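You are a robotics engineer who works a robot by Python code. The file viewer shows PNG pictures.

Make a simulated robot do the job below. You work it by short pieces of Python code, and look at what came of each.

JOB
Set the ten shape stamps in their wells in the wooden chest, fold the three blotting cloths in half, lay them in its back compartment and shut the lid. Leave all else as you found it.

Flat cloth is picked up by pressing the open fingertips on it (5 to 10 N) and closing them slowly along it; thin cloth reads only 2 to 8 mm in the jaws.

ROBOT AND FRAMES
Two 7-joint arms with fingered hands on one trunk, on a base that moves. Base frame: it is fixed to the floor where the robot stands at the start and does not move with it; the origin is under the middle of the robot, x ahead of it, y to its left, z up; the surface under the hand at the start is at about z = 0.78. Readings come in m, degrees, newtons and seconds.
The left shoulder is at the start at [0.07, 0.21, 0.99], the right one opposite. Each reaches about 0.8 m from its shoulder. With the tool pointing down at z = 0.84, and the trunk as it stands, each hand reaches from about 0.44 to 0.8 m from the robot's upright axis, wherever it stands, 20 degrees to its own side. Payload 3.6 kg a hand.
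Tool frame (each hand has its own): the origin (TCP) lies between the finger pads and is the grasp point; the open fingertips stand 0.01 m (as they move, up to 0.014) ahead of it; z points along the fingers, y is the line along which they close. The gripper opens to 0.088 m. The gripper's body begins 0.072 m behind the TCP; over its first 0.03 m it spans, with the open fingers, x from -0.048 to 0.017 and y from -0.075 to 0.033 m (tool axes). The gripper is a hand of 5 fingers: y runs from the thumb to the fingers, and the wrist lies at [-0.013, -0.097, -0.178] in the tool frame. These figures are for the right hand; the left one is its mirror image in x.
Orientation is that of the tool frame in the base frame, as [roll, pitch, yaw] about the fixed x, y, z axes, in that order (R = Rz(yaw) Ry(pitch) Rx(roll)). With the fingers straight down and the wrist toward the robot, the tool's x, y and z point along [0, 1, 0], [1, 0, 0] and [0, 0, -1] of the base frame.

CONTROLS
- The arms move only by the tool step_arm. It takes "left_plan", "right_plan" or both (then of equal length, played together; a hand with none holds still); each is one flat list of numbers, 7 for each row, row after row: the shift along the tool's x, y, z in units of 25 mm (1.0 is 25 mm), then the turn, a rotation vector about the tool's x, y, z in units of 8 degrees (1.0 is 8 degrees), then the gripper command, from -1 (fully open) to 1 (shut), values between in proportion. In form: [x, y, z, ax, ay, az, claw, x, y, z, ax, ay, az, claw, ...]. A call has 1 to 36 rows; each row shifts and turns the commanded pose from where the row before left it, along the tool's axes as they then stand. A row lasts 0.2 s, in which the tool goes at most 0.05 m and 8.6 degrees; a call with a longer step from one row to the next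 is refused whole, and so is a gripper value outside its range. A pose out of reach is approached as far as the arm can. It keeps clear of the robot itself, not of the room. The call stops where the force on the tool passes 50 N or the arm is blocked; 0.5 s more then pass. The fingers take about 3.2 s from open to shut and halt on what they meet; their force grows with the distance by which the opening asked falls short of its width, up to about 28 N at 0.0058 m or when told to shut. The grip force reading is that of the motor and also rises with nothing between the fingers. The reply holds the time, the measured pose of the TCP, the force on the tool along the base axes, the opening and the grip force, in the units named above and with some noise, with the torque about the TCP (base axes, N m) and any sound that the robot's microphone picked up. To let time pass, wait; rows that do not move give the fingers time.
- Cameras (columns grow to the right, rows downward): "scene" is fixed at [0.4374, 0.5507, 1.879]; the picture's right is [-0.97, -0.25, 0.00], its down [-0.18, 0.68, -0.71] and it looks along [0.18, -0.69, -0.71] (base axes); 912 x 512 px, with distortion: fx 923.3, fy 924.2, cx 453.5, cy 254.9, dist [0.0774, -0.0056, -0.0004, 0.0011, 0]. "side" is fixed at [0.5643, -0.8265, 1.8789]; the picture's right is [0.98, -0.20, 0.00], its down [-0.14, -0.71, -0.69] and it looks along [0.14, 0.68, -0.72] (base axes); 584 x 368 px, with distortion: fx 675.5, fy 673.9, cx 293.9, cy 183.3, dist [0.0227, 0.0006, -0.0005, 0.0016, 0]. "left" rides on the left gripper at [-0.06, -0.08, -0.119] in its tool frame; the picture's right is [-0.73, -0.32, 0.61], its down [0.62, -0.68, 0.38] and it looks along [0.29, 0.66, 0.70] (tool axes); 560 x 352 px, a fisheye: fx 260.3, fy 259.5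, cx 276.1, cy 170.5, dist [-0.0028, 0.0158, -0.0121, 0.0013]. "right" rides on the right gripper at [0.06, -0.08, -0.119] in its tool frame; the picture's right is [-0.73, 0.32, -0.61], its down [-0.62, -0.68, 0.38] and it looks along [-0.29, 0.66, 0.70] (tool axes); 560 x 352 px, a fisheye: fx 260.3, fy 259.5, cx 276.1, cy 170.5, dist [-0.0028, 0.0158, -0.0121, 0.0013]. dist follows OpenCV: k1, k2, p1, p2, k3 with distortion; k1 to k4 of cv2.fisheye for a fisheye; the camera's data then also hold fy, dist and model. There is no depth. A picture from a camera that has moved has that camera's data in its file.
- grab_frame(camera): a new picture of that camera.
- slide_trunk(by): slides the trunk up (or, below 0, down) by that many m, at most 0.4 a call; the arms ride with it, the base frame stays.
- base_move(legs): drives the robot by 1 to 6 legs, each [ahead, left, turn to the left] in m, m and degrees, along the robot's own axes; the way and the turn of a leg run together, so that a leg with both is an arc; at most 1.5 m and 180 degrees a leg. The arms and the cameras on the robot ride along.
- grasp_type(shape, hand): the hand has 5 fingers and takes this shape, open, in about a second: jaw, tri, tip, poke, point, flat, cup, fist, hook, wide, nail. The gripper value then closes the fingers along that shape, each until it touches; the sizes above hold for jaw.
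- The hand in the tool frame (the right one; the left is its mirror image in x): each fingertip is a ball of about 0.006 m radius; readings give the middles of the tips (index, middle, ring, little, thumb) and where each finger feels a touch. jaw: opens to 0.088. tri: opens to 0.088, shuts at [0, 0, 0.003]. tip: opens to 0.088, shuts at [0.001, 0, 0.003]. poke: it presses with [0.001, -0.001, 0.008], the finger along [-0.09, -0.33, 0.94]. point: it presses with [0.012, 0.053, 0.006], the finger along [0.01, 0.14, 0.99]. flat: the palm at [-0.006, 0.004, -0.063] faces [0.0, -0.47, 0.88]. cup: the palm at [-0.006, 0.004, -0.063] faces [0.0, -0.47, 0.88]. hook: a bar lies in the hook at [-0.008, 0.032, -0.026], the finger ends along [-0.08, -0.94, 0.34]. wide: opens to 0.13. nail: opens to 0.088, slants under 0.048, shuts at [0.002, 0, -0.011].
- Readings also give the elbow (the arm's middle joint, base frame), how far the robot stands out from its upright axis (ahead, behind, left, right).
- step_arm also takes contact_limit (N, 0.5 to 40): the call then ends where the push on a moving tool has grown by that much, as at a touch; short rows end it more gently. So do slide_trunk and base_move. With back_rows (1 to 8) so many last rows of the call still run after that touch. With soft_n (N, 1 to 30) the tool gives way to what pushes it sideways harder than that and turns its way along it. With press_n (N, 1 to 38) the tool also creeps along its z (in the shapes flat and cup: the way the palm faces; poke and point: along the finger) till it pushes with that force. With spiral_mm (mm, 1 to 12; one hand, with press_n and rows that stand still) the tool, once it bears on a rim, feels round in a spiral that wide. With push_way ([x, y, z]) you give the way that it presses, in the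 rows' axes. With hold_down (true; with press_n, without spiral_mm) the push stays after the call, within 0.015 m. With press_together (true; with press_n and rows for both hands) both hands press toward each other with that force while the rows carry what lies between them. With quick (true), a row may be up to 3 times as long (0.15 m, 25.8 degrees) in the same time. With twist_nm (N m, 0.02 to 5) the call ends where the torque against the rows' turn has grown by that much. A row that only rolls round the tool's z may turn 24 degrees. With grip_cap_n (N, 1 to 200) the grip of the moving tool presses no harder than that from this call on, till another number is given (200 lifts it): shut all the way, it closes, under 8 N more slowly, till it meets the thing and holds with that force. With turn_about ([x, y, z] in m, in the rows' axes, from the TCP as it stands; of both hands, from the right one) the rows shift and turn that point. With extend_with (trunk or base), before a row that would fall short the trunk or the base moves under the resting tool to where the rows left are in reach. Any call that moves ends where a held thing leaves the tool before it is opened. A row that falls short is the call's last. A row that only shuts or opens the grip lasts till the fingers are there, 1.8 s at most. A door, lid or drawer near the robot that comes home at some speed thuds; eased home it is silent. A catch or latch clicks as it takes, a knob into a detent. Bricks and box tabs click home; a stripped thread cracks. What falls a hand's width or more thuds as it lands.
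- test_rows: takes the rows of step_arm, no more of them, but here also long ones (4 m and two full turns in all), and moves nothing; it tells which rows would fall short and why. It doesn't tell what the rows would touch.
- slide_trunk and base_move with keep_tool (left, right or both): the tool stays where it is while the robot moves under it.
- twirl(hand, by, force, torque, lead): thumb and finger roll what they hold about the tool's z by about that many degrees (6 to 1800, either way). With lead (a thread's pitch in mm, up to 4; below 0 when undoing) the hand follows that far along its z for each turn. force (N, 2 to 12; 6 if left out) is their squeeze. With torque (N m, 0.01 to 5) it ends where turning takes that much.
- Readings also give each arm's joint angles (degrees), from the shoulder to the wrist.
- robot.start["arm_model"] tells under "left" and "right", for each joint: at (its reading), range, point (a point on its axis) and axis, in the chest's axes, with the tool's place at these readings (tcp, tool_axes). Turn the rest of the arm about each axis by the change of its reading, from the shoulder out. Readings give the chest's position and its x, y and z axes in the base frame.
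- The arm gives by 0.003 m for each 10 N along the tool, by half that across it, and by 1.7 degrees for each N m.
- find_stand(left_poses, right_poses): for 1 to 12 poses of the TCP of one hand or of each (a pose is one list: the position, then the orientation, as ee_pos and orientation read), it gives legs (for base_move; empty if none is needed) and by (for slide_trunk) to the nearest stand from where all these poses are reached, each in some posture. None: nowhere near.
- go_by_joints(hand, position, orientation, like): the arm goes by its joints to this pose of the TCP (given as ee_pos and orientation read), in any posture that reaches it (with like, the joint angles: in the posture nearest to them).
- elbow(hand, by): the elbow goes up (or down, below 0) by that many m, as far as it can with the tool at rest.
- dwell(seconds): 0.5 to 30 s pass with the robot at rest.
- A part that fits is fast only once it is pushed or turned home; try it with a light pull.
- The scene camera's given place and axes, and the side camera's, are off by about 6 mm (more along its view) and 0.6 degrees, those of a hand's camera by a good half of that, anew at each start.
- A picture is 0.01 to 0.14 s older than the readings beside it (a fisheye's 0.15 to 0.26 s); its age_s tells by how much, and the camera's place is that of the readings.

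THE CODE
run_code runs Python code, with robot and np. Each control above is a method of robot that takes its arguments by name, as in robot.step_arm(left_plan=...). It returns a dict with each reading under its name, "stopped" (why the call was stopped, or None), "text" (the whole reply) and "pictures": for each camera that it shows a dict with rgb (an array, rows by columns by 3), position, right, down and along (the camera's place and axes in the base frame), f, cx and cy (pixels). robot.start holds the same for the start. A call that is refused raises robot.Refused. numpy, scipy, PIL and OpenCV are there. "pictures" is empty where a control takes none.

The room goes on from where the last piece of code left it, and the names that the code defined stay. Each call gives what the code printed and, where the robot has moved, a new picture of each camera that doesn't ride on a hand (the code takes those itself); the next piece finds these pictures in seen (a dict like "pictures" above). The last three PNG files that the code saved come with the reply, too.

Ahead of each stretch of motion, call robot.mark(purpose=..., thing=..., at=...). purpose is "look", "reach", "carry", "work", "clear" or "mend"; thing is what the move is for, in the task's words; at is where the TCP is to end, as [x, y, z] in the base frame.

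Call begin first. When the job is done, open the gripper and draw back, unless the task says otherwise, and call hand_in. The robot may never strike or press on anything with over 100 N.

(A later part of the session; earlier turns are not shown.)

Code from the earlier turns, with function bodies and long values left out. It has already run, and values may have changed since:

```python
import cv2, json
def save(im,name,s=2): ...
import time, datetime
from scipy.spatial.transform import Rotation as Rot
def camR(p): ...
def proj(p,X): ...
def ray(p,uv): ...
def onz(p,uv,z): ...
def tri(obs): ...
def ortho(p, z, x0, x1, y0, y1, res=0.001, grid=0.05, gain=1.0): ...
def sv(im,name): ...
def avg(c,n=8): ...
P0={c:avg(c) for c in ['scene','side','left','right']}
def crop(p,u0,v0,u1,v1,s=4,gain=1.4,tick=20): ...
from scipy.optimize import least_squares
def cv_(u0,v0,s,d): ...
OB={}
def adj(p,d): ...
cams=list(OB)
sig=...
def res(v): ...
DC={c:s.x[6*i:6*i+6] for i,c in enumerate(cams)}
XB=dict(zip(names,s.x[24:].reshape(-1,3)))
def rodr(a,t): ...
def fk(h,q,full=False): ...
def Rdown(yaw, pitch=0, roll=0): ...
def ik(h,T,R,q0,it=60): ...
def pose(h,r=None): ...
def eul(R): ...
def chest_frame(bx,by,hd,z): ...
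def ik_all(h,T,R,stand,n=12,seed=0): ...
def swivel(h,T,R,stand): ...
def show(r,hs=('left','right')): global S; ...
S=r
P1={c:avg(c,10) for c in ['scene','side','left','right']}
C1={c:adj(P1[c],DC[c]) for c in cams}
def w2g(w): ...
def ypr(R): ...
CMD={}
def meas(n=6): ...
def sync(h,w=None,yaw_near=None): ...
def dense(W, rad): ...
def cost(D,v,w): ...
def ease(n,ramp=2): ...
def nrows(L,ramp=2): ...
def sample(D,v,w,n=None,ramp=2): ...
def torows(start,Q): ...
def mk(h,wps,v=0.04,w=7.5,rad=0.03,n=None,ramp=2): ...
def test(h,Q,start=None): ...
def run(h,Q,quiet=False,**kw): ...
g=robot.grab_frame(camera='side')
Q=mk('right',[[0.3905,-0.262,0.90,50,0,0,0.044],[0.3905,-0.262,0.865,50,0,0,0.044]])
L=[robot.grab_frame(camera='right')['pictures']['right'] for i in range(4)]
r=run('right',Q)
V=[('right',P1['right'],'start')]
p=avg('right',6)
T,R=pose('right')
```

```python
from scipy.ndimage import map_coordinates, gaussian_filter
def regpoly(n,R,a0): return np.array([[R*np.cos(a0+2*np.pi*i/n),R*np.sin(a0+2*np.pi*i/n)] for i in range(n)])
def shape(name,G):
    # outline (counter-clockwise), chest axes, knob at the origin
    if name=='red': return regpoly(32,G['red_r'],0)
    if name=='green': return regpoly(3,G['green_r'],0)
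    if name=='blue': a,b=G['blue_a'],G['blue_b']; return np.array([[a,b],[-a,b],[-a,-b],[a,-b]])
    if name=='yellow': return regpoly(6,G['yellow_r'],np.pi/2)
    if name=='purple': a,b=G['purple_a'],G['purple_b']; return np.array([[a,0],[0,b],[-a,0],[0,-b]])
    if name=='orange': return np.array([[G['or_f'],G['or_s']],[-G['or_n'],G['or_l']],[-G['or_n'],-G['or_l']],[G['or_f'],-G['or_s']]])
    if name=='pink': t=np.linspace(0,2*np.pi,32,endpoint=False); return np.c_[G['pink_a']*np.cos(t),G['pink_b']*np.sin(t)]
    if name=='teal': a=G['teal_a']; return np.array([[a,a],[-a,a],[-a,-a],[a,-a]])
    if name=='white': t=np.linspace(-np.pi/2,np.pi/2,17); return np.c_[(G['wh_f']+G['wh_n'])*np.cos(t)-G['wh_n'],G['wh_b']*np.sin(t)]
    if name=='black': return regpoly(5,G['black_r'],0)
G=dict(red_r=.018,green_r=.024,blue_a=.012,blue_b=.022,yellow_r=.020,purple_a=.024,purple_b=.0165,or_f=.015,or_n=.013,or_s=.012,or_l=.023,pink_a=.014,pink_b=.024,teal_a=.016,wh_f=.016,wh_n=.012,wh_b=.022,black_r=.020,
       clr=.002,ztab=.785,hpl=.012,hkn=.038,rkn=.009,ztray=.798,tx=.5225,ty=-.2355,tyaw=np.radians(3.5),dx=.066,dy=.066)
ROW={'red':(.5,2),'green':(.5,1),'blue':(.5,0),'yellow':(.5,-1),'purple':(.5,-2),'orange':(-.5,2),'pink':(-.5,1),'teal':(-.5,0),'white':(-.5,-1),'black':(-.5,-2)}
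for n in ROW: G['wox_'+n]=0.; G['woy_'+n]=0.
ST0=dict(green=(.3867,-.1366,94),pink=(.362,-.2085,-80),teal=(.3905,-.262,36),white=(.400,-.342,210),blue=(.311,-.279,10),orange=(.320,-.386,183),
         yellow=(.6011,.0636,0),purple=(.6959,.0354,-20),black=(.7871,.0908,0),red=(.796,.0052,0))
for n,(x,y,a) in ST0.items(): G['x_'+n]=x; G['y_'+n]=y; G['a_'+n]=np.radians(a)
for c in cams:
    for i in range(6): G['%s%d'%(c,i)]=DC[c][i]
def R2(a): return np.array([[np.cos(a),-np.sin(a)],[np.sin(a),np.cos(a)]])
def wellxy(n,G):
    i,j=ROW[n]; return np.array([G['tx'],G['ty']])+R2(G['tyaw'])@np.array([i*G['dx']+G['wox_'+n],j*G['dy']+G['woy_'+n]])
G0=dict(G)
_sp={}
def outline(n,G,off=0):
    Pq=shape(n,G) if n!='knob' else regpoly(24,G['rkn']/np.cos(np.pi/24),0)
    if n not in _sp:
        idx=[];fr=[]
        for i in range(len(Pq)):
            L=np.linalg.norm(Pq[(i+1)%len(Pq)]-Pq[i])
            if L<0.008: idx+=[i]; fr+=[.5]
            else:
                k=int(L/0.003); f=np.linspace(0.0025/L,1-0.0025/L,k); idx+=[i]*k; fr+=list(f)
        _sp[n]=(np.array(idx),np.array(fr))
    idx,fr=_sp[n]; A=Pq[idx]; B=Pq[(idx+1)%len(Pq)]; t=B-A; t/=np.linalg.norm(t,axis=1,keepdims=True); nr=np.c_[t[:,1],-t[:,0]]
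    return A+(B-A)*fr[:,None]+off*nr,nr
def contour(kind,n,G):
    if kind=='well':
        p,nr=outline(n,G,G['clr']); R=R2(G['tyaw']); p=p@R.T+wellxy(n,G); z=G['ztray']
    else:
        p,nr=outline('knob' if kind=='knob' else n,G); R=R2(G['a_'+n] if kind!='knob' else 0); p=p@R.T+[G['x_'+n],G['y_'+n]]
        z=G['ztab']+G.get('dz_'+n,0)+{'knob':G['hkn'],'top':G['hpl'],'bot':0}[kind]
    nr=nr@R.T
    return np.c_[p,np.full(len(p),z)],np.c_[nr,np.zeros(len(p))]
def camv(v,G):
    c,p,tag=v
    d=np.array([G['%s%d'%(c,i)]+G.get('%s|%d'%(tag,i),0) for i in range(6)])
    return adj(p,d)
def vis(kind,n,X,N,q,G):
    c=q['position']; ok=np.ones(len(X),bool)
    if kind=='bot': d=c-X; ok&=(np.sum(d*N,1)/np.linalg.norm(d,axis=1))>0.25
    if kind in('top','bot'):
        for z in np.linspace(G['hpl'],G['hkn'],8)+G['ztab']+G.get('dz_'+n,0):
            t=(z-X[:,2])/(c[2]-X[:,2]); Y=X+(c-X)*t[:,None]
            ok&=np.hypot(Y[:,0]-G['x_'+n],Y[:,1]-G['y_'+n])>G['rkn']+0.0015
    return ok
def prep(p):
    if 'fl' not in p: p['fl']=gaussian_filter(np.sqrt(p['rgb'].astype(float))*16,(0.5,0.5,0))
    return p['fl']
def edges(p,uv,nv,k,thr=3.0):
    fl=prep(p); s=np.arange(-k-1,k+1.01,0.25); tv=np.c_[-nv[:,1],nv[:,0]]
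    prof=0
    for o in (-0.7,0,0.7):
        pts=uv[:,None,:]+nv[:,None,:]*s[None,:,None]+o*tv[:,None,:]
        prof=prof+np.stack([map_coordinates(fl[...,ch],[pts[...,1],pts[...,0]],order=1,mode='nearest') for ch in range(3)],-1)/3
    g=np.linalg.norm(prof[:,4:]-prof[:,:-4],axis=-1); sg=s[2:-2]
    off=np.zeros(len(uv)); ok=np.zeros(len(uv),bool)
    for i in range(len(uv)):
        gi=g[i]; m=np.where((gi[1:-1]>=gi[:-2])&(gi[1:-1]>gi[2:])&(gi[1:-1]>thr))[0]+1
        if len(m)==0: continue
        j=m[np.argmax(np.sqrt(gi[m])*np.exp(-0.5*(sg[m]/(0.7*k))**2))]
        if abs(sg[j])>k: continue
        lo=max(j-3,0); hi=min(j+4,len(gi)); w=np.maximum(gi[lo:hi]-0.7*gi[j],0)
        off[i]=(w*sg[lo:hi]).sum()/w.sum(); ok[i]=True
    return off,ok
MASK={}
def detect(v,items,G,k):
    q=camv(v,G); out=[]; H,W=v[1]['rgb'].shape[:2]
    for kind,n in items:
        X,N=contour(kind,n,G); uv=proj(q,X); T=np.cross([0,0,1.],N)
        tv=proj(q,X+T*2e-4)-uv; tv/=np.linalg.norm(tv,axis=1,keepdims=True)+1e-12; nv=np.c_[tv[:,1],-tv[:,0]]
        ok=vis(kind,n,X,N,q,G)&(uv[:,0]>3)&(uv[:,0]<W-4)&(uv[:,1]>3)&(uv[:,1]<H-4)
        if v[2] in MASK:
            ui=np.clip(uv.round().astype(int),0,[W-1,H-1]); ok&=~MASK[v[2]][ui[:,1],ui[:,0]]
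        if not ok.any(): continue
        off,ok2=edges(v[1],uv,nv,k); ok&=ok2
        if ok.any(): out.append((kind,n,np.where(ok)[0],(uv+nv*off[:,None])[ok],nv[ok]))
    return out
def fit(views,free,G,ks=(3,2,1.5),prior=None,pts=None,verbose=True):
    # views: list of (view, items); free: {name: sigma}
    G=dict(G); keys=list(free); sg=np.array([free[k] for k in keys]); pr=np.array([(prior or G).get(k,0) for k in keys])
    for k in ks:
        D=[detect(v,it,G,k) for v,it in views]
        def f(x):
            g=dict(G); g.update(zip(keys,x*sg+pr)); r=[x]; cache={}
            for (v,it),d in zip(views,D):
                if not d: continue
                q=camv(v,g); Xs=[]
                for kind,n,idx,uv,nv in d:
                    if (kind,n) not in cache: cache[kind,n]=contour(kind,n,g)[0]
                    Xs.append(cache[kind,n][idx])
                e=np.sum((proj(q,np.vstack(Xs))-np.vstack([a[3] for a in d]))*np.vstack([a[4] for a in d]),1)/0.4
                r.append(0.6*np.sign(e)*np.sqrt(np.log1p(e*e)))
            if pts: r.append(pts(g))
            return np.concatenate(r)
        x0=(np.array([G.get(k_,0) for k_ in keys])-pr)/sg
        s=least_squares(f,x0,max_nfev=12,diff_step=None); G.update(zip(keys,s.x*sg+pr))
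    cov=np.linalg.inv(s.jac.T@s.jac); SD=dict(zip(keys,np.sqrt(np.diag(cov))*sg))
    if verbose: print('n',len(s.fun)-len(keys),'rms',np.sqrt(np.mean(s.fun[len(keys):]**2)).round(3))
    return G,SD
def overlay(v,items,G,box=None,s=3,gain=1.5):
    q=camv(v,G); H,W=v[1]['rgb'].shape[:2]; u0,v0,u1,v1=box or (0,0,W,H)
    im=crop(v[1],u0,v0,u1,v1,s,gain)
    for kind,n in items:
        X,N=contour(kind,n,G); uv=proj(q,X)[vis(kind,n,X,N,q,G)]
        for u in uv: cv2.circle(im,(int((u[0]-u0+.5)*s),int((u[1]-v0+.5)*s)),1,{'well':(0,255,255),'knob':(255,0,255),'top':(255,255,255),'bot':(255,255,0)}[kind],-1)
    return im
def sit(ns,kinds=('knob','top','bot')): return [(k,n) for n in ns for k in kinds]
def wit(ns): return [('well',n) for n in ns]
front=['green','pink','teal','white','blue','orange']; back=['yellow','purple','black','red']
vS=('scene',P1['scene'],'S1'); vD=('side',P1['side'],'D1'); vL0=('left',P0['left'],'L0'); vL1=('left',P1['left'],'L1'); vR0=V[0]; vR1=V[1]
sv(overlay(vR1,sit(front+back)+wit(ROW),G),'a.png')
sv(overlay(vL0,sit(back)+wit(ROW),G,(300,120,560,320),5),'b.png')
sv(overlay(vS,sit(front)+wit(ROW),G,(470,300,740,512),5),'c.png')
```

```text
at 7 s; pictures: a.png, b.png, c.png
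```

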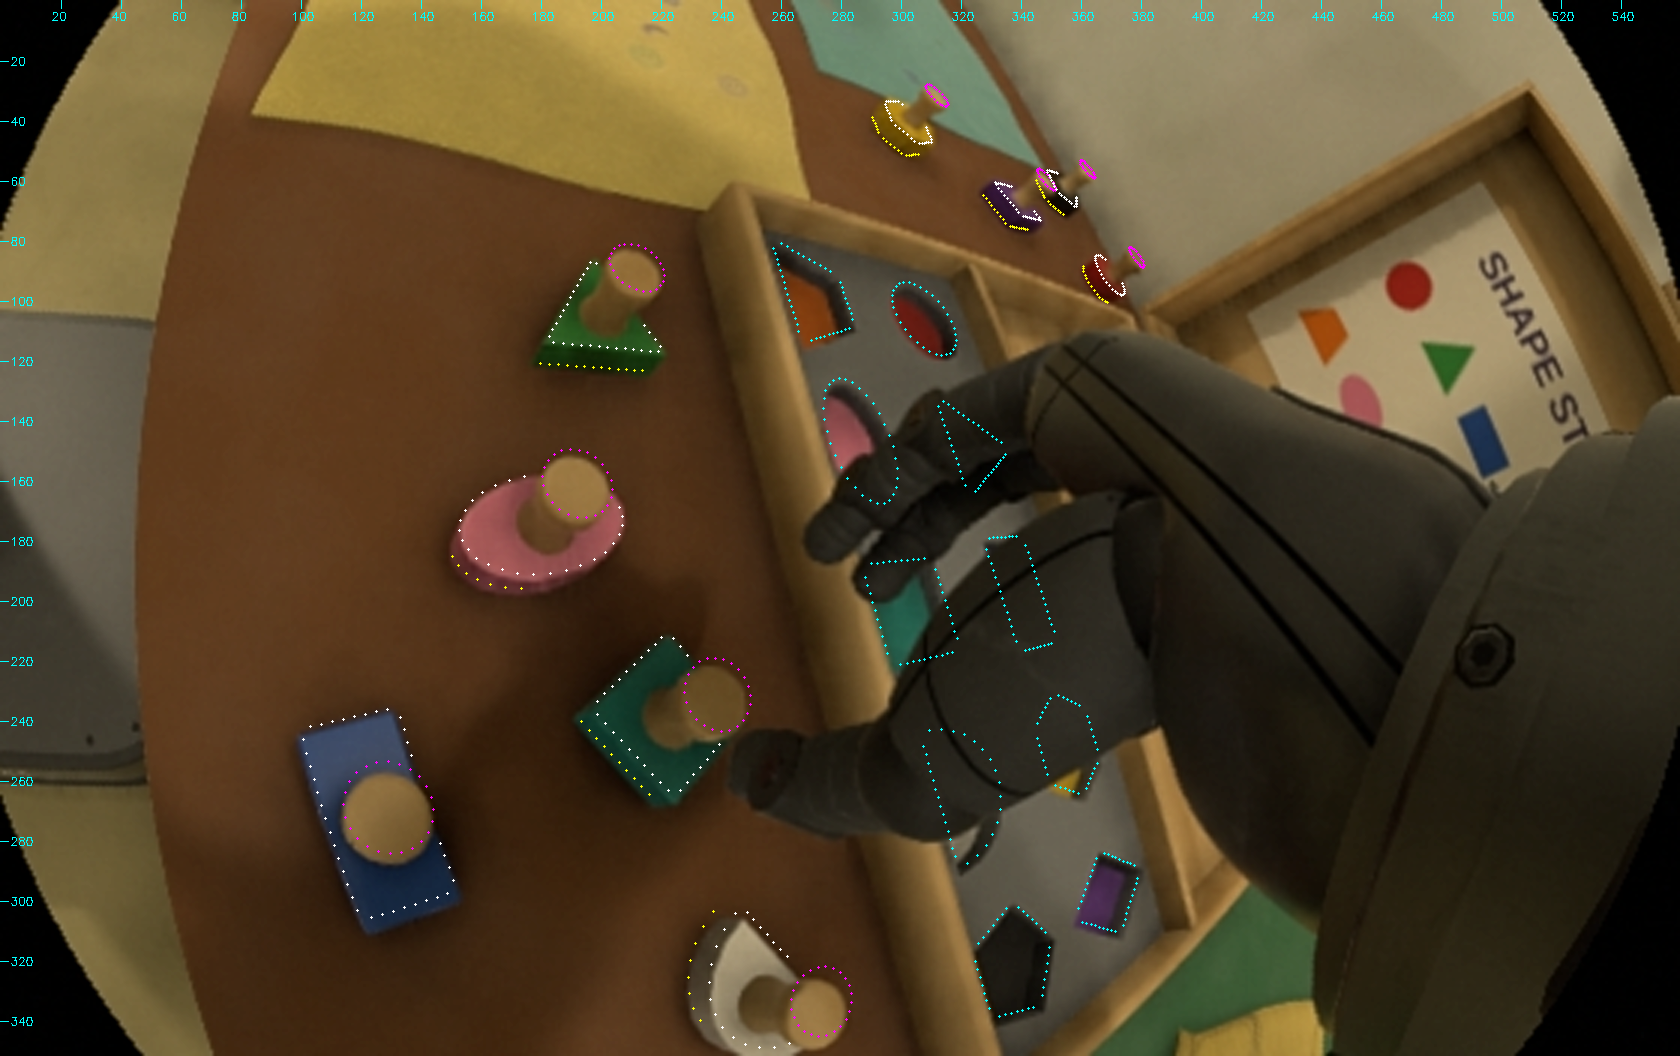

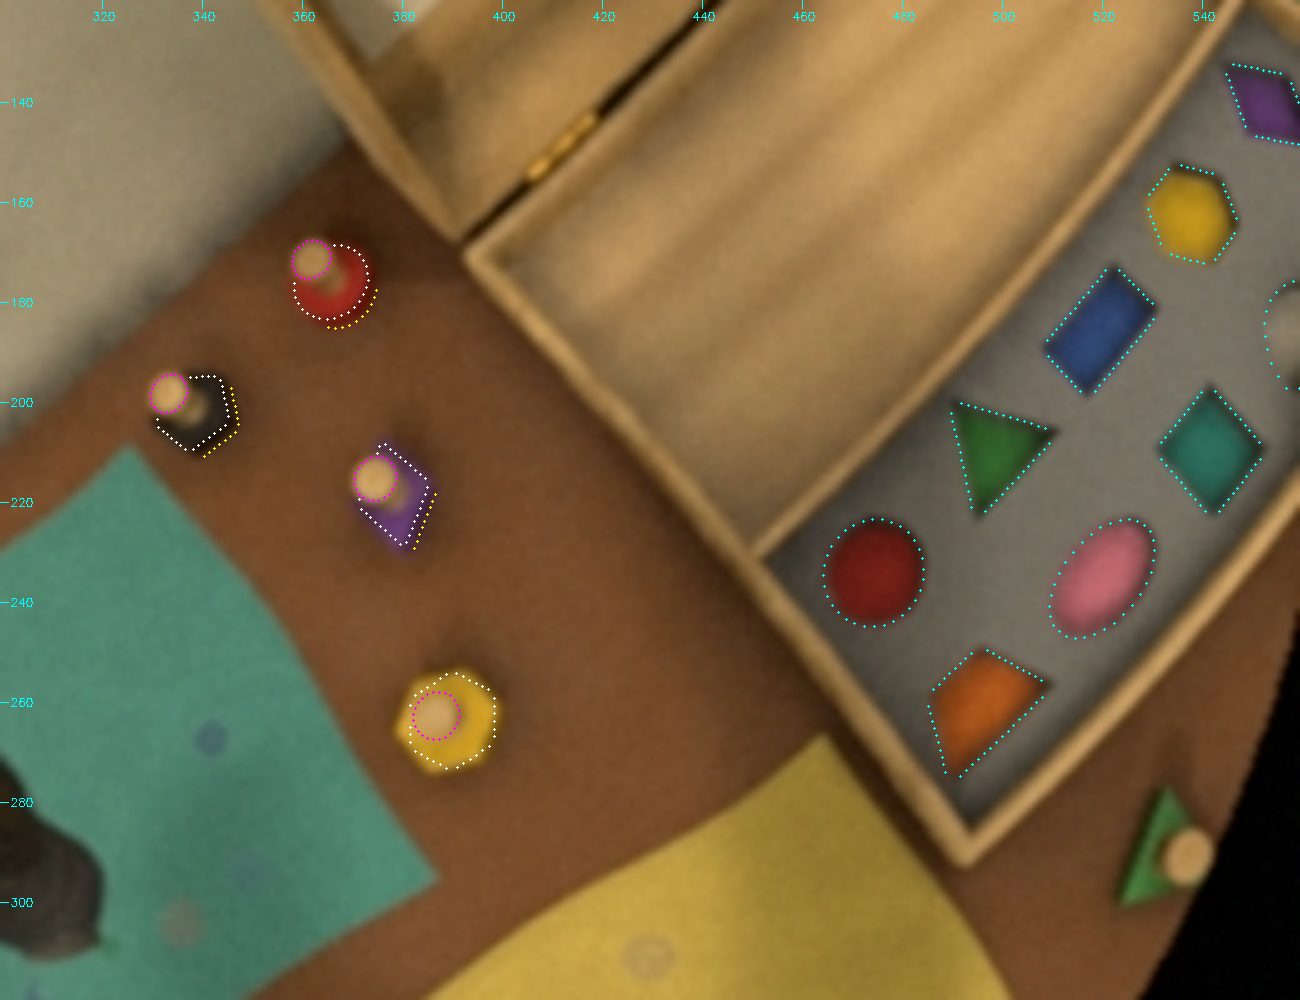

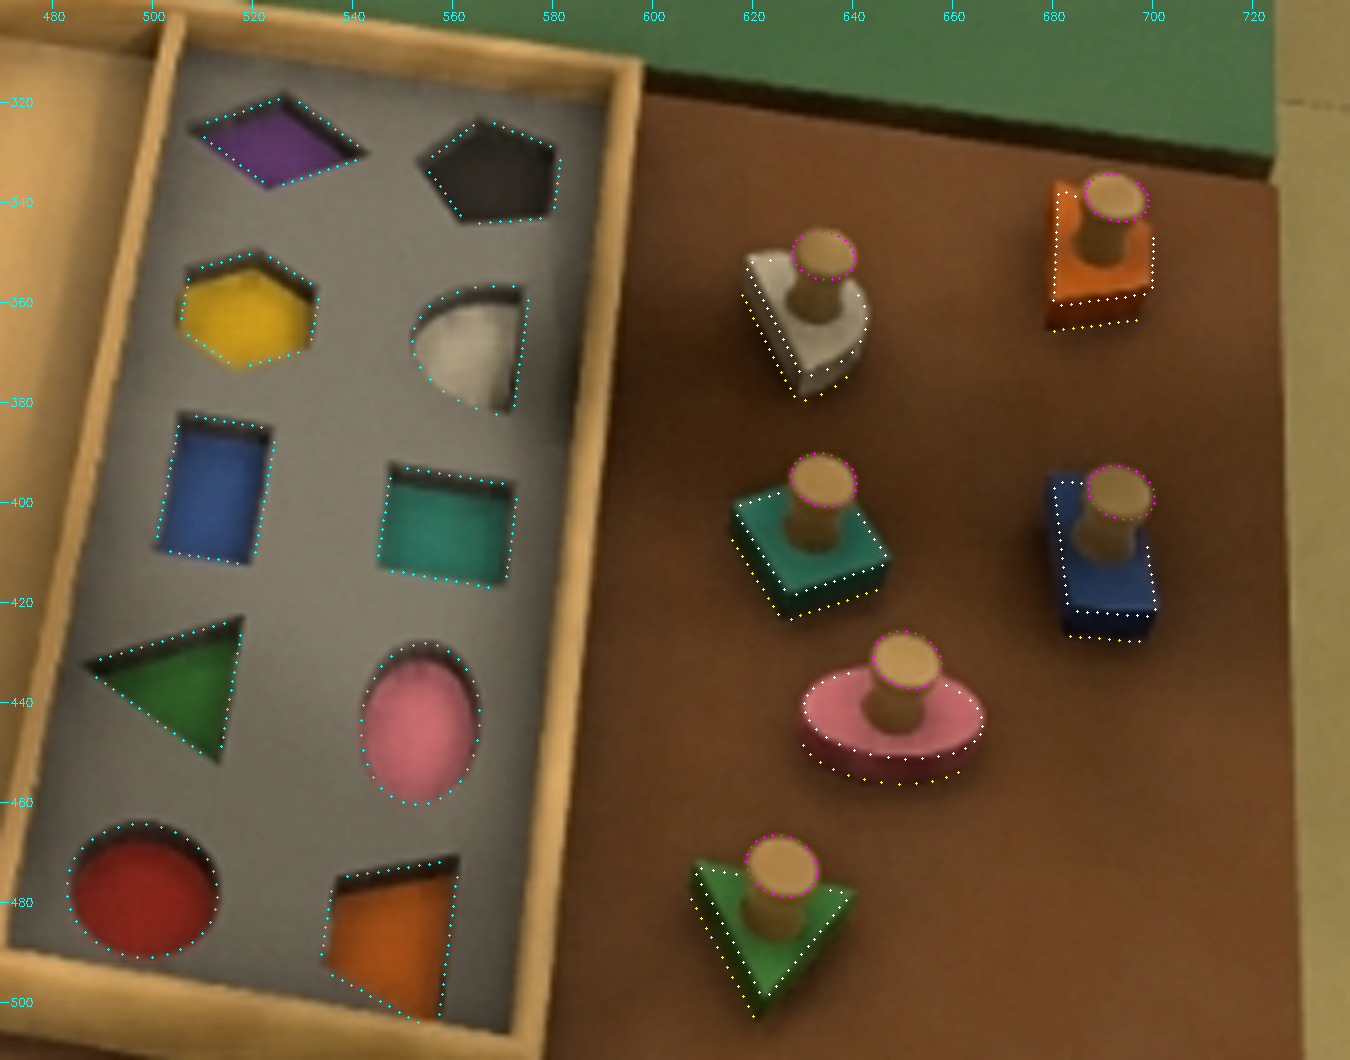

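```python
def polymask(polys,s=3,shape_=(352,560)):
    m=np.zeros(shape_,np.uint8)
    for p in polys: cv2.fillPoly(m,[(np.array(p)/s).round().astype(np.int32)],1)
    return m>0
HM_OPEN=polymask([[(795,530),(900,385),(1080,320),(1680,380),(1680,1056),(1300,1056),(1150,760),(940,850),(720,810),(720,725),(880,700),(915,610),(850,610)]])
MASK['hover teal']=HM_OPEN
def score(v,items,G):
    q=camv(v,G); fl=prep(v[1]); tot=0
    for kind,n in items:
        X,N=contour(kind,n,G); ok=vis(kind,n,X,N,q,G); a=proj(q,X+N*0.0012); b=proj(q,X-N*0.0012)
        d=np.stack([map_coordinates(fl[...,c],[a[:,1],a[:,0]],order=1)-map_coordinates(fl[...,c],[b[:,1],b[:,0]],order=1) for c in range(3)],-1)
        tot+=(np.minimum(np.linalg.norm(d,axis=1),40)*ok).sum()
    return tot
for n,rg in [('yellow',range(-30,30,3)),('black',range(-36,36,3)),('purple',range(-45,10,3))]:
    sc=[]
    for a in rg:
        g=dict(G); g['a_'+n]=np.radians(a); sc.append(sum(score(v,sit([n],('top','bot')),g) for v in [vL0,vD,vR0,vR1]))
    G['a_'+n]=np.radians(list(rg)[int(np.argmax(sc))]); print(n,np.degrees(G['a_'+n]))
LP=['lr','lg','lb','ly','lp','lt','lk','spot','smi','tc2']
for n in LP:
    for i in range(3): G['%s_%d'%(n,i)]=XB[n][i]
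OBV=[(('scene',P0['scene'],'S1'),OB['scene']),(vD,OB['side']),(vL0,OB['left']),(vR0,OB['right']),(vR1,cv_(0,0,3,dict(lr=(1409,286),lg=(1447.3,361),lb=(1483.5,441),smi=(733,85),tc2=(817,70))))]
def ptsres(g):
    r=[]
    for v,ob in OBV:
        ns=[n for n in LP if n in ob]
        X=np.array([[g['%s_%d'%(n,i)] for i in range(3)] for n in ns])
        e=((proj(camv(v,g),X)-np.array([ob[n] for n in ns]))/0.4).ravel(); r.append(np.sign(e)*np.sqrt(np.log1p(e*e)))
    return np.concatenate(r)
PRI=dict(G0)
free={}
for c in cams:
    for i in range(6): free['%s%d'%(c,i)]=sig[c][i]; PRI['%s%d'%(c,i)]=0
for k in ['red_r','green_r','blue_a','blue_b','yellow_r','purple_a','purple_b','or_f','or_n','or_s','or_l','pink_a','pink_b','teal_a','wh_f','wh_n','wh_b','black_r','clr','hpl','hkn','rkn','dx','dy']: free[k]=0.002
for k in ['ztab','ztray','tx','ty']: free[k]=0.01
free['tyaw']=0.05
for n in ROW:
    free['x_'+n]=free['y_'+n]=0.01; free['a_'+n]=0.3; PRI['a_'+n]=G['a_'+n]
for n in LP:
    for i in range(3): free['%s_%d'%(n,i)]=0.02; PRI['%s_%d'%(n,i)]=XB[n][i]
def posefree(tag): return {'%s|%d'%(tag,i):(0.0004 if i<3 else np.radians(0.08)) for i in range(6)}
for t in ['start','hover teal']: free.update(posefree(t))
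VIEWS=[(vS,sit(front)+wit(ROW)+sit(['red'],('knob',))),(vD,sit(['yellow','purple'])+sit(['black'],('knob',))+wit(['red','green','pink','orange'])),
 (vL0,sit(back)+wit(['red','green','blue','yellow','orange','pink','teal'])),(vR0,sit(front[:5]+back)+wit(ROW)),(vR1,sit(front[:5]+['yellow'])+wit(['red','purple','black','pink']))]
t0=time.time()
G,SD=fit(VIEWS,free,G,ks=(3.5,2,1.5),prior=PRI,pts=ptsres); print(time.time()-t0)
def rep(keys):
    print(', '.join('%s %.2f±%.2f'%((k,np.degrees(G[k]),np.degrees(SD[k])) if (k.startswith('a_') or k=='tyaw' or (k[-1] in '345' and k[:-1].rstrip('|') and not k[-2]=='_')) else (k,G[k]*1000,SD[k]*1000)) for k in keys))
rep([k for k in free if k.split('_')[0] not in LP])
sv(overlay(vR1,sit(front+back)+wit(ROW),G),'a.png')
```

```text
yellow -6.000000000000001
black -3.0000000000000004
purple -24.000000000000004
n 3075 rms 0.344
19.008748769760132
right0 -0.98±0.99, right1 1.71±0.95, right2 2.59±1.09, right3 -0.05±0.10, right4 0.23±0.09, right5 -0.08±0.10, left0 0.48±1.28, left1 -3.04±1.37, left2 -3.39±1.20, left3 0.00±0.14, left4 0.06±0.11, left5 0.42±0.11, scene0 -6.74±2.41, scene1 2.61±2.14, scene2 7.93±2.42, scene3 0.16±0.08, scene4 -0.29±0.10, scene5 0.11±0.10, side0 -0.91±2.52, side1 -3.53±2.13, side2 -1.49±2.42, side3 -0.49±0.09, side4 0.02±0.12, side5 0.19±0.11, red_r 18.21±0.13, green_r 25.00±0.16, blue_a 12.04±0.09, blue_b 22.94±0.11, yellow_r 20.88±0.14, purple_a 26.17±0.39, purple_b 18.03±0.28, or_f 15.07±0.26, or_n 13.13±0.20, or_s 11.88±0.36, or_l 23.98±0.33, pink_a 14.71±0.14, pink_b 24.41±0.15, teal_a 16.52±0.08, wh_f 15.91±0.25, wh_n 12.14±0.20, wh_b 22.09±0.23, black_r 21.03±0.17, clr 1.43±0.06, hpl 12.66±0.20, hkn 35.97±0.22, rkn 8.81±0.05, dx 65.68±0.18, dy 65.69±0.14, ztab 786.14±1.58, ztray 798.05±1.57, tx 523.76±0.81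, ty -237.30±0.89, tyaw 3.82±0.12, x_red 796.42±1.34, y_red 4.29±1.32, a_red -6.95±6.36, x_green 387.28±0.80, y_green -138.49±0.89, a_green 92.89±0.42, x_blue 312.34±0.76, y_blue -281.44±0.83, a_blue 12.30±0.45, x_yellow 602.05±1.14, y_yellow 64.12±1.20, a_yellow -19.80±1.65, x_purple 696.44±1.22, y_purple 35.10±1.24, a_purple -23.23±0.94, x_orange 321.28±0.81, y_orange -388.16±0.94, a_orange 183.65±1.01, x_pink 363.27±0.76, y_pink -209.96±0.84, a_pink -75.23±0.81, x_teal 391.17±0.74, y_teal -263.51±0.82, a_teal 35.58±0.54, x_white 400.40±0.76, y_white -344.92±0.85, a_white 209.63±0.70, x_black 788.01±1.43, y_black 90.23±1.43, a_black 2.45±2.20, start|0 -0.04±0.39, start|1 0.16±0.38, start|2 -0.11±0.37, start|3 0.03±0.06, start|4 0.00±0.07, start|5 0.03±0.06, hover teal|0 -0.00±0.39, hover teal|1 -0.09±0.38, hover teal|2 0.21±0.37, hover teal|3 -0.04±0.06, hover teal|4 0.03±0.07, hover teal|5 -0.04±0.06
at 7 s; pictures: a.png
```

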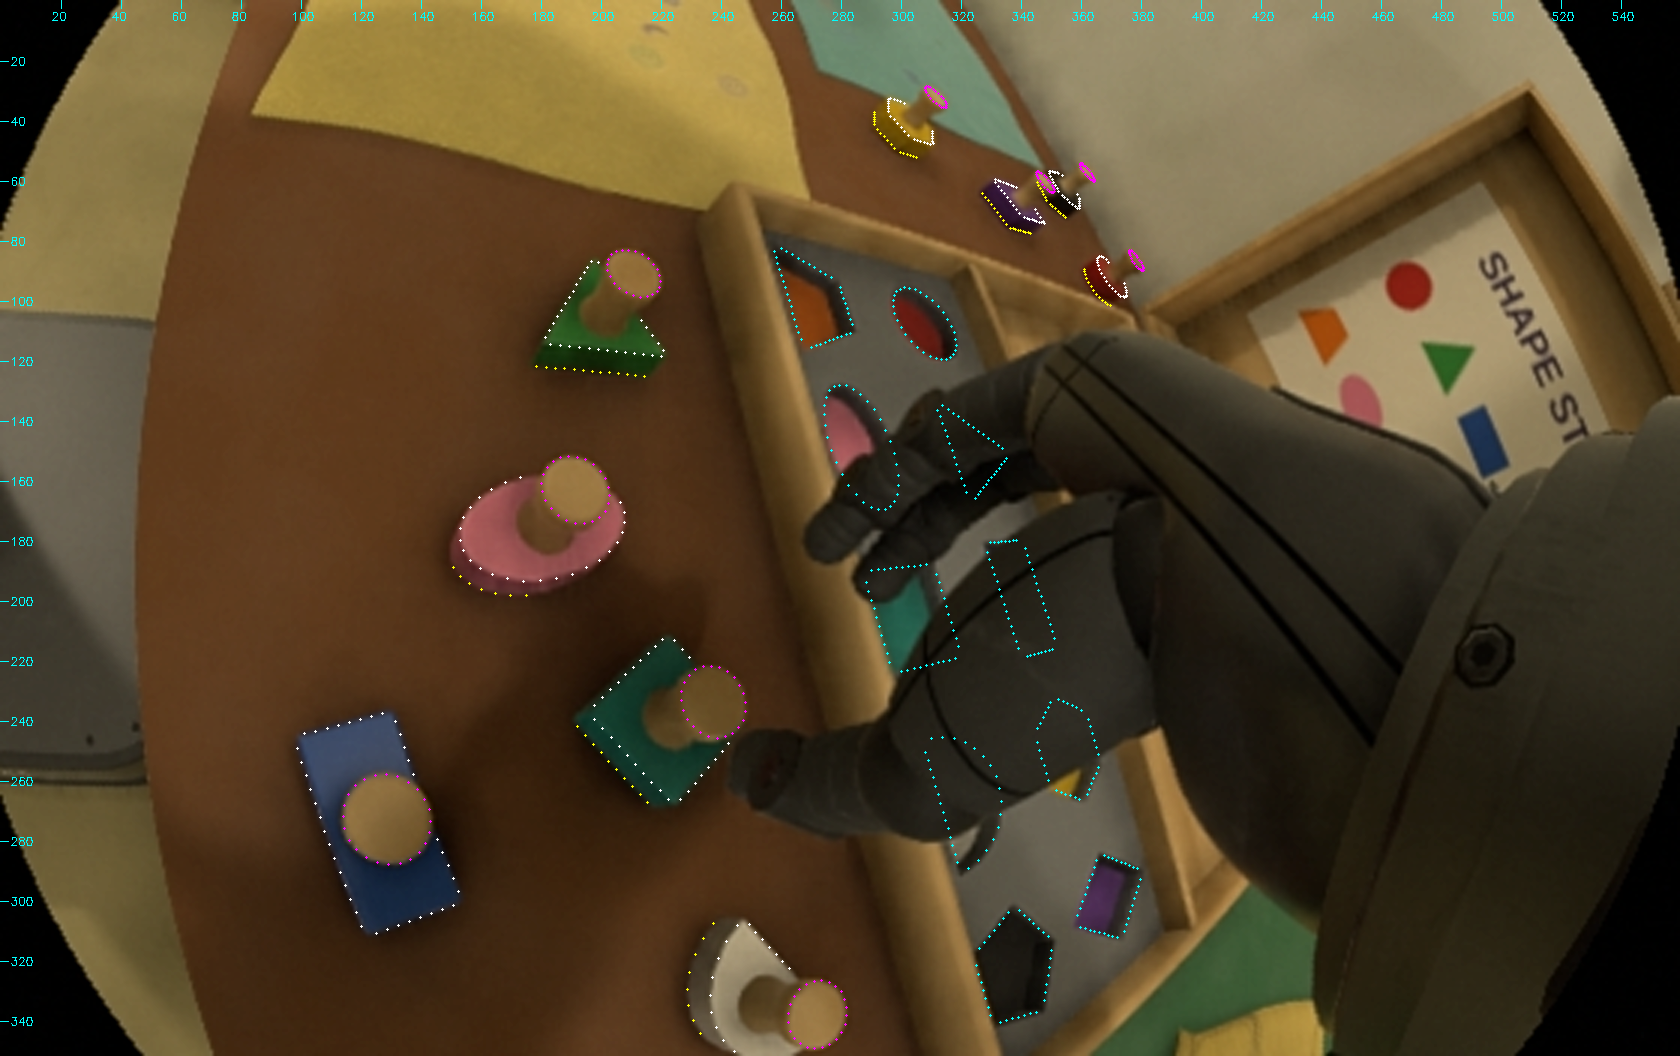

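```python
q=camv(vR1,G); T,R=pose('right'); tips=np.array(S['right_fingertips'])
print(proj(q,T+tips@R.T)[[0,1,4]]*3+1.5)
ZG=0.8135
x,y=G['x_teal'],G['y_teal']
Q=mk('right',[[x,y,0.845,50,0,0,0.044],[x,y,ZG,50,0,0,0.036]],v=0.02,ramp=1)
r=run('right',Q)
p=avg('right',4); V.append(('right',p,'pre teal'))
Q=np.array([np.r_[CMD['right'][:6],0.0]]*1)
r=run('right',Q,grip_cap_n=14)
print(r['text'])
p2=avg('right',4); V.append(('right',p2,'grip teal'))
sv(np.hstack([overlay(V[-2],sit(front),G,(160,120,360,320),4),overlay(V[-1],sit(front),G,(160,120,360,320),4)]),'a.png')
```

```text
[[827.3547 539.8496]
 [881.2043 575.4976]
 [760.915  777.638 ]]
right t 8.6 [ 0.3907 -0.264   0.8143] yaw 50.0 z-axis [ 0.003 -0.002 -1.   ] F [-0.7, 0.0, 0.6] w 0.0365 ff 0.0 q [-66.1, 116.9, 16.5, 118.5, -165.2, 5.5, -118.5] elb [0.215, -0.48, 1.223]
  err mm [-0.5 -0.5  0.8] deg [-0.13 -0.15 -0.  ] rows 4
   ["right joints allow a turn about the tool's z of: [0.0, -50.0]"]
right t 11.6 [ 0.3909 -0.2629  0.8142] yaw 50.0 z-axis [ 0.003 -0.002 -1.   ] F [-0.6, 0.0, 0.5] w 0.0086 ff 9.8 q [-66.3, 116.9, 16.8, 118.6, -165.0, 5.7, -118.5] elb [0.215, -0.48, 1.223]
  err mm [-0.3  0.6  0.7] deg [-0.13 -0.15 -0.  ] rows 1
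   ["right joints allow a turn about the tool's z of: [0.0, -50.0]"]
t: 11.6
left_ee_pos: [0.5801, 0.0436, 1.3909]
left_orientation: [-179.9, -0.1, 90.0]
left_ft_force: [-0.1, 0.1, 0.6]
left_mean force: [-0.1, -0.12, 0.48]
left_wrist_torque: [-0.01, 0.05, 0.01]
left_width: 0.0877
left_finger_force: 0.1
left_shape: jaw
left_fingertips: [[-0.0057, 0.0493, 0.0015], [0.009, 0.0506, 0.0022], [0.0229, 0.0491, 0.0003], [0.036, 0.0487, -0.0156], [0.0001, -0.0496, 0.0011]]
left_joint angles: [149.1, -2.6, -140.7, 41.7, 144.0, -78.2, 27.8]
left_elbow: [0.246, 0.178, 1.44]
right_ee_pos: [0.3909, -0.2629, 0.8142]
right_orientation: [-180.0, 0.2, 140.0]
right_ft_force: [-0.6, 0.0, 0.5]
right_mean force: [-0.61, 0.08, 0.48]
right_wrist_torque: [-0.03, -0.08, -0.02]
right_width: 0.0086
right_finger_force: 9.8
right_shape: tri
right_fingertips: [[0.0074, 0.0055, 0.0024], [-0.0079, 0.0079, 0.0035], [-0.0204, -0.0048, -0.0545], [-0.031, -0.0048, -0.0592], [0.0012, -0.0117, 0.0012]]
right_touch: [[0.0041, 0.0034, 0.0018], [-0.0063, 0.0038, 0.0017], -, -, [-0.0003, -0.0084, 0.0011]]
right_joint angles: [-66.3, 116.9, 16.8, 118.6, -165.0, 5.7, -118.5]
right_elbow: [0.215, -0.48, 1.223]
right joints allow a turn about the tool's z of: [0.0, -50.0]
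trunk travel left (down, up): [-0.725, 0.215]
robot x, y, heading: [0.0024, 0.0035, 0.2]
stands out: [0.64, 0.27, 0.27, 0.56]
chest position: [0.003, -0.0016, 1.1895]
chest axes: [[1.0, 0.0, -0.0025], [0.0, 1.0, 0.0013], [0.0025, -0.0013, 1.0]]
at 12 s; pictures: scene, side, a.png
```

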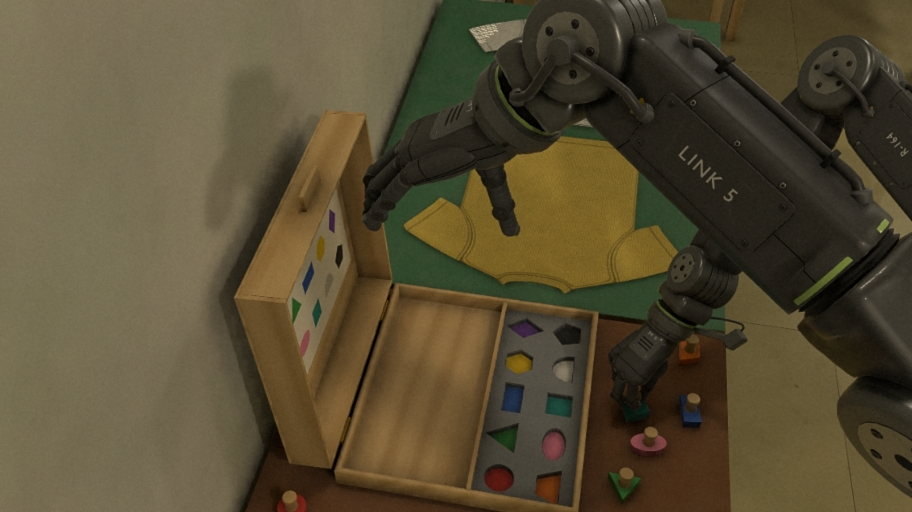

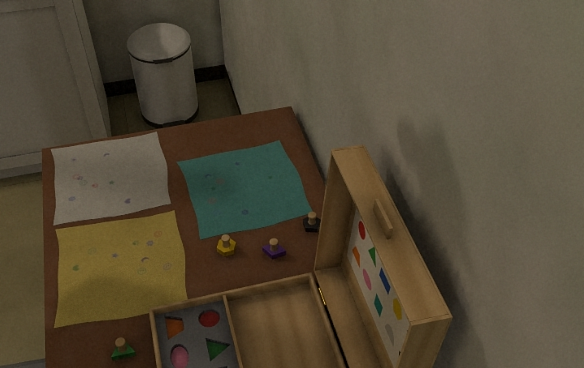

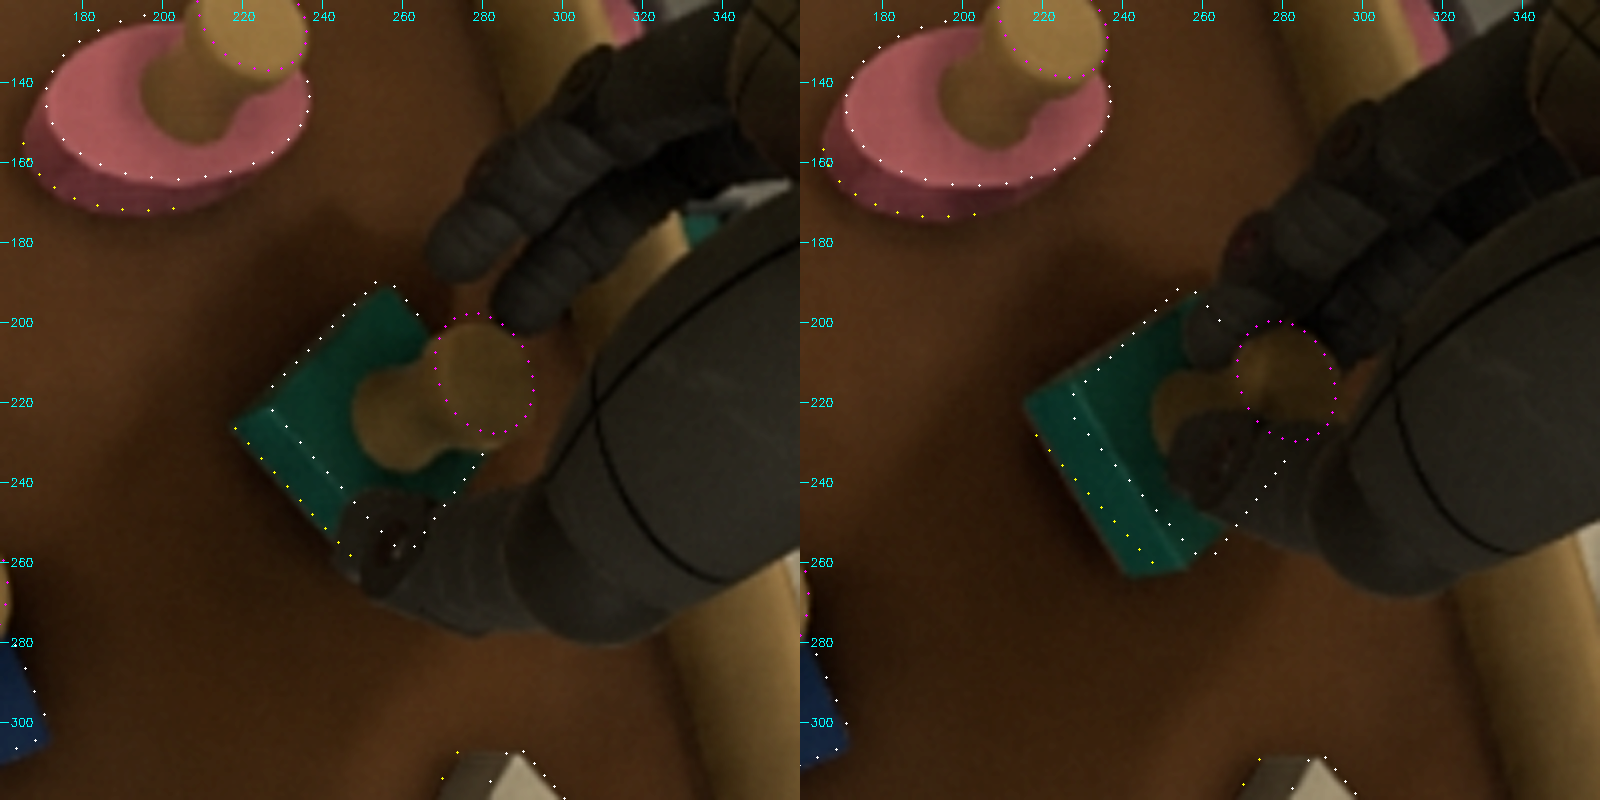

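```python
def stampT(n,G):
    R=Rot.from_rotvec([G.get('rx_'+n,0),G.get('ry_'+n,0),0]).as_matrix()@Rot.from_euler('z',G['a_'+n]).as_matrix()
    return np.array([G['x_'+n],G['y_'+n],G['ztab']+G.get('dz_'+n,0)]),R   # middle of the underside
def contour(kind,n,G):
    if kind=='well':
        p,nr=outline(n,G,G['clr']); R=R2(G['tyaw']); p=p@R.T+wellxy(n,G); nr=nr@R.T
        return np.c_[p,np.full(len(p),G['ztray'])],np.c_[nr,np.zeros(len(p))]
    p,nr=outline('knob' if kind in('knob','foot') else n,G); t,R=stampT(n,G)
    if kind=='foot': p=p*G['rft']/G['rkn']
    z={'knob':G['hkn'],'top':G['hpl'],'bot':0,'foot':G['hpl']}[kind]
    return np.c_[p,np.full(len(p),z)]@R.T+t,np.c_[nr,np.zeros(len(p))]@R.T
def vis(kind,n,X,N,q,G):
    c=q['position']; ok=np.ones(len(X),bool)
    if kind in('bot','foot'): d=c-X; ok&=(np.sum(d*N,1)/np.linalg.norm(d,axis=1))>(0.2 if kind=='bot' else 0.1)
    if kind in('top','bot'):
        t,R=stampT(n,G); Xl=(X-t)@R; cl=(c-t)@R
        for z in np.linspace(G['hpl'],G['hkn'],8):
            s=(z-Xl[:,2])/(cl[2]-Xl[:,2]); Y=Xl+(cl-Xl)*s[:,None]
            ok&=np.hypot(Y[:,0],Y[:,1])>G['rkn']+0.0015
    return ok
G['rft']=PRI['rft']=0.0085
def overlay(v,items,G,box=None,s=3,gain=1.5):
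    q=camv(v,G); H,W=v[1]['rgb'].shape[:2]; u0,v0,u1,v1=box or (0,0,W,H)
    im=crop(v[1],u0,v0,u1,v1,s,gain)
    for kind,n in items:
        X,N=contour(kind,n,G); uv=proj(q,X); ok=vis(kind,n,X,N,q,G)
        if v[2] in MASK:
            ui=np.clip(uv.round().astype(int),0,[W-1,H-1]); ok&=~MASK[v[2]][ui[:,1],ui[:,0]]
        for u in uv[ok]: cv2.circle(im,(int((u[0]-u0+.5)*s),int((u[1]-v0+.5)*s)),1 if s<6 else 2,{'well':(0,255,255),'knob':(255,0,255),'top':(255,255,255),'bot':(255,255,0),'foot':(0,255,0)}[kind],-1)
    return im
p2=avg('right',10); V[-1]=('right',p2,'grip teal')
ps=avg('scene',8)
sv(crop(p2,200,150,340,280,9,gain=3,tick=10),'a.png')
sv(crop(V[-2][1],200,150,340,280,9,gain=3,tick=10),'b.png')
sv(crop(ps,590,360,690,440,10,gain=2.5,tick=10),'c.png')
```

```text
at 12 s; pictures: a.png, b.png, c.png
```

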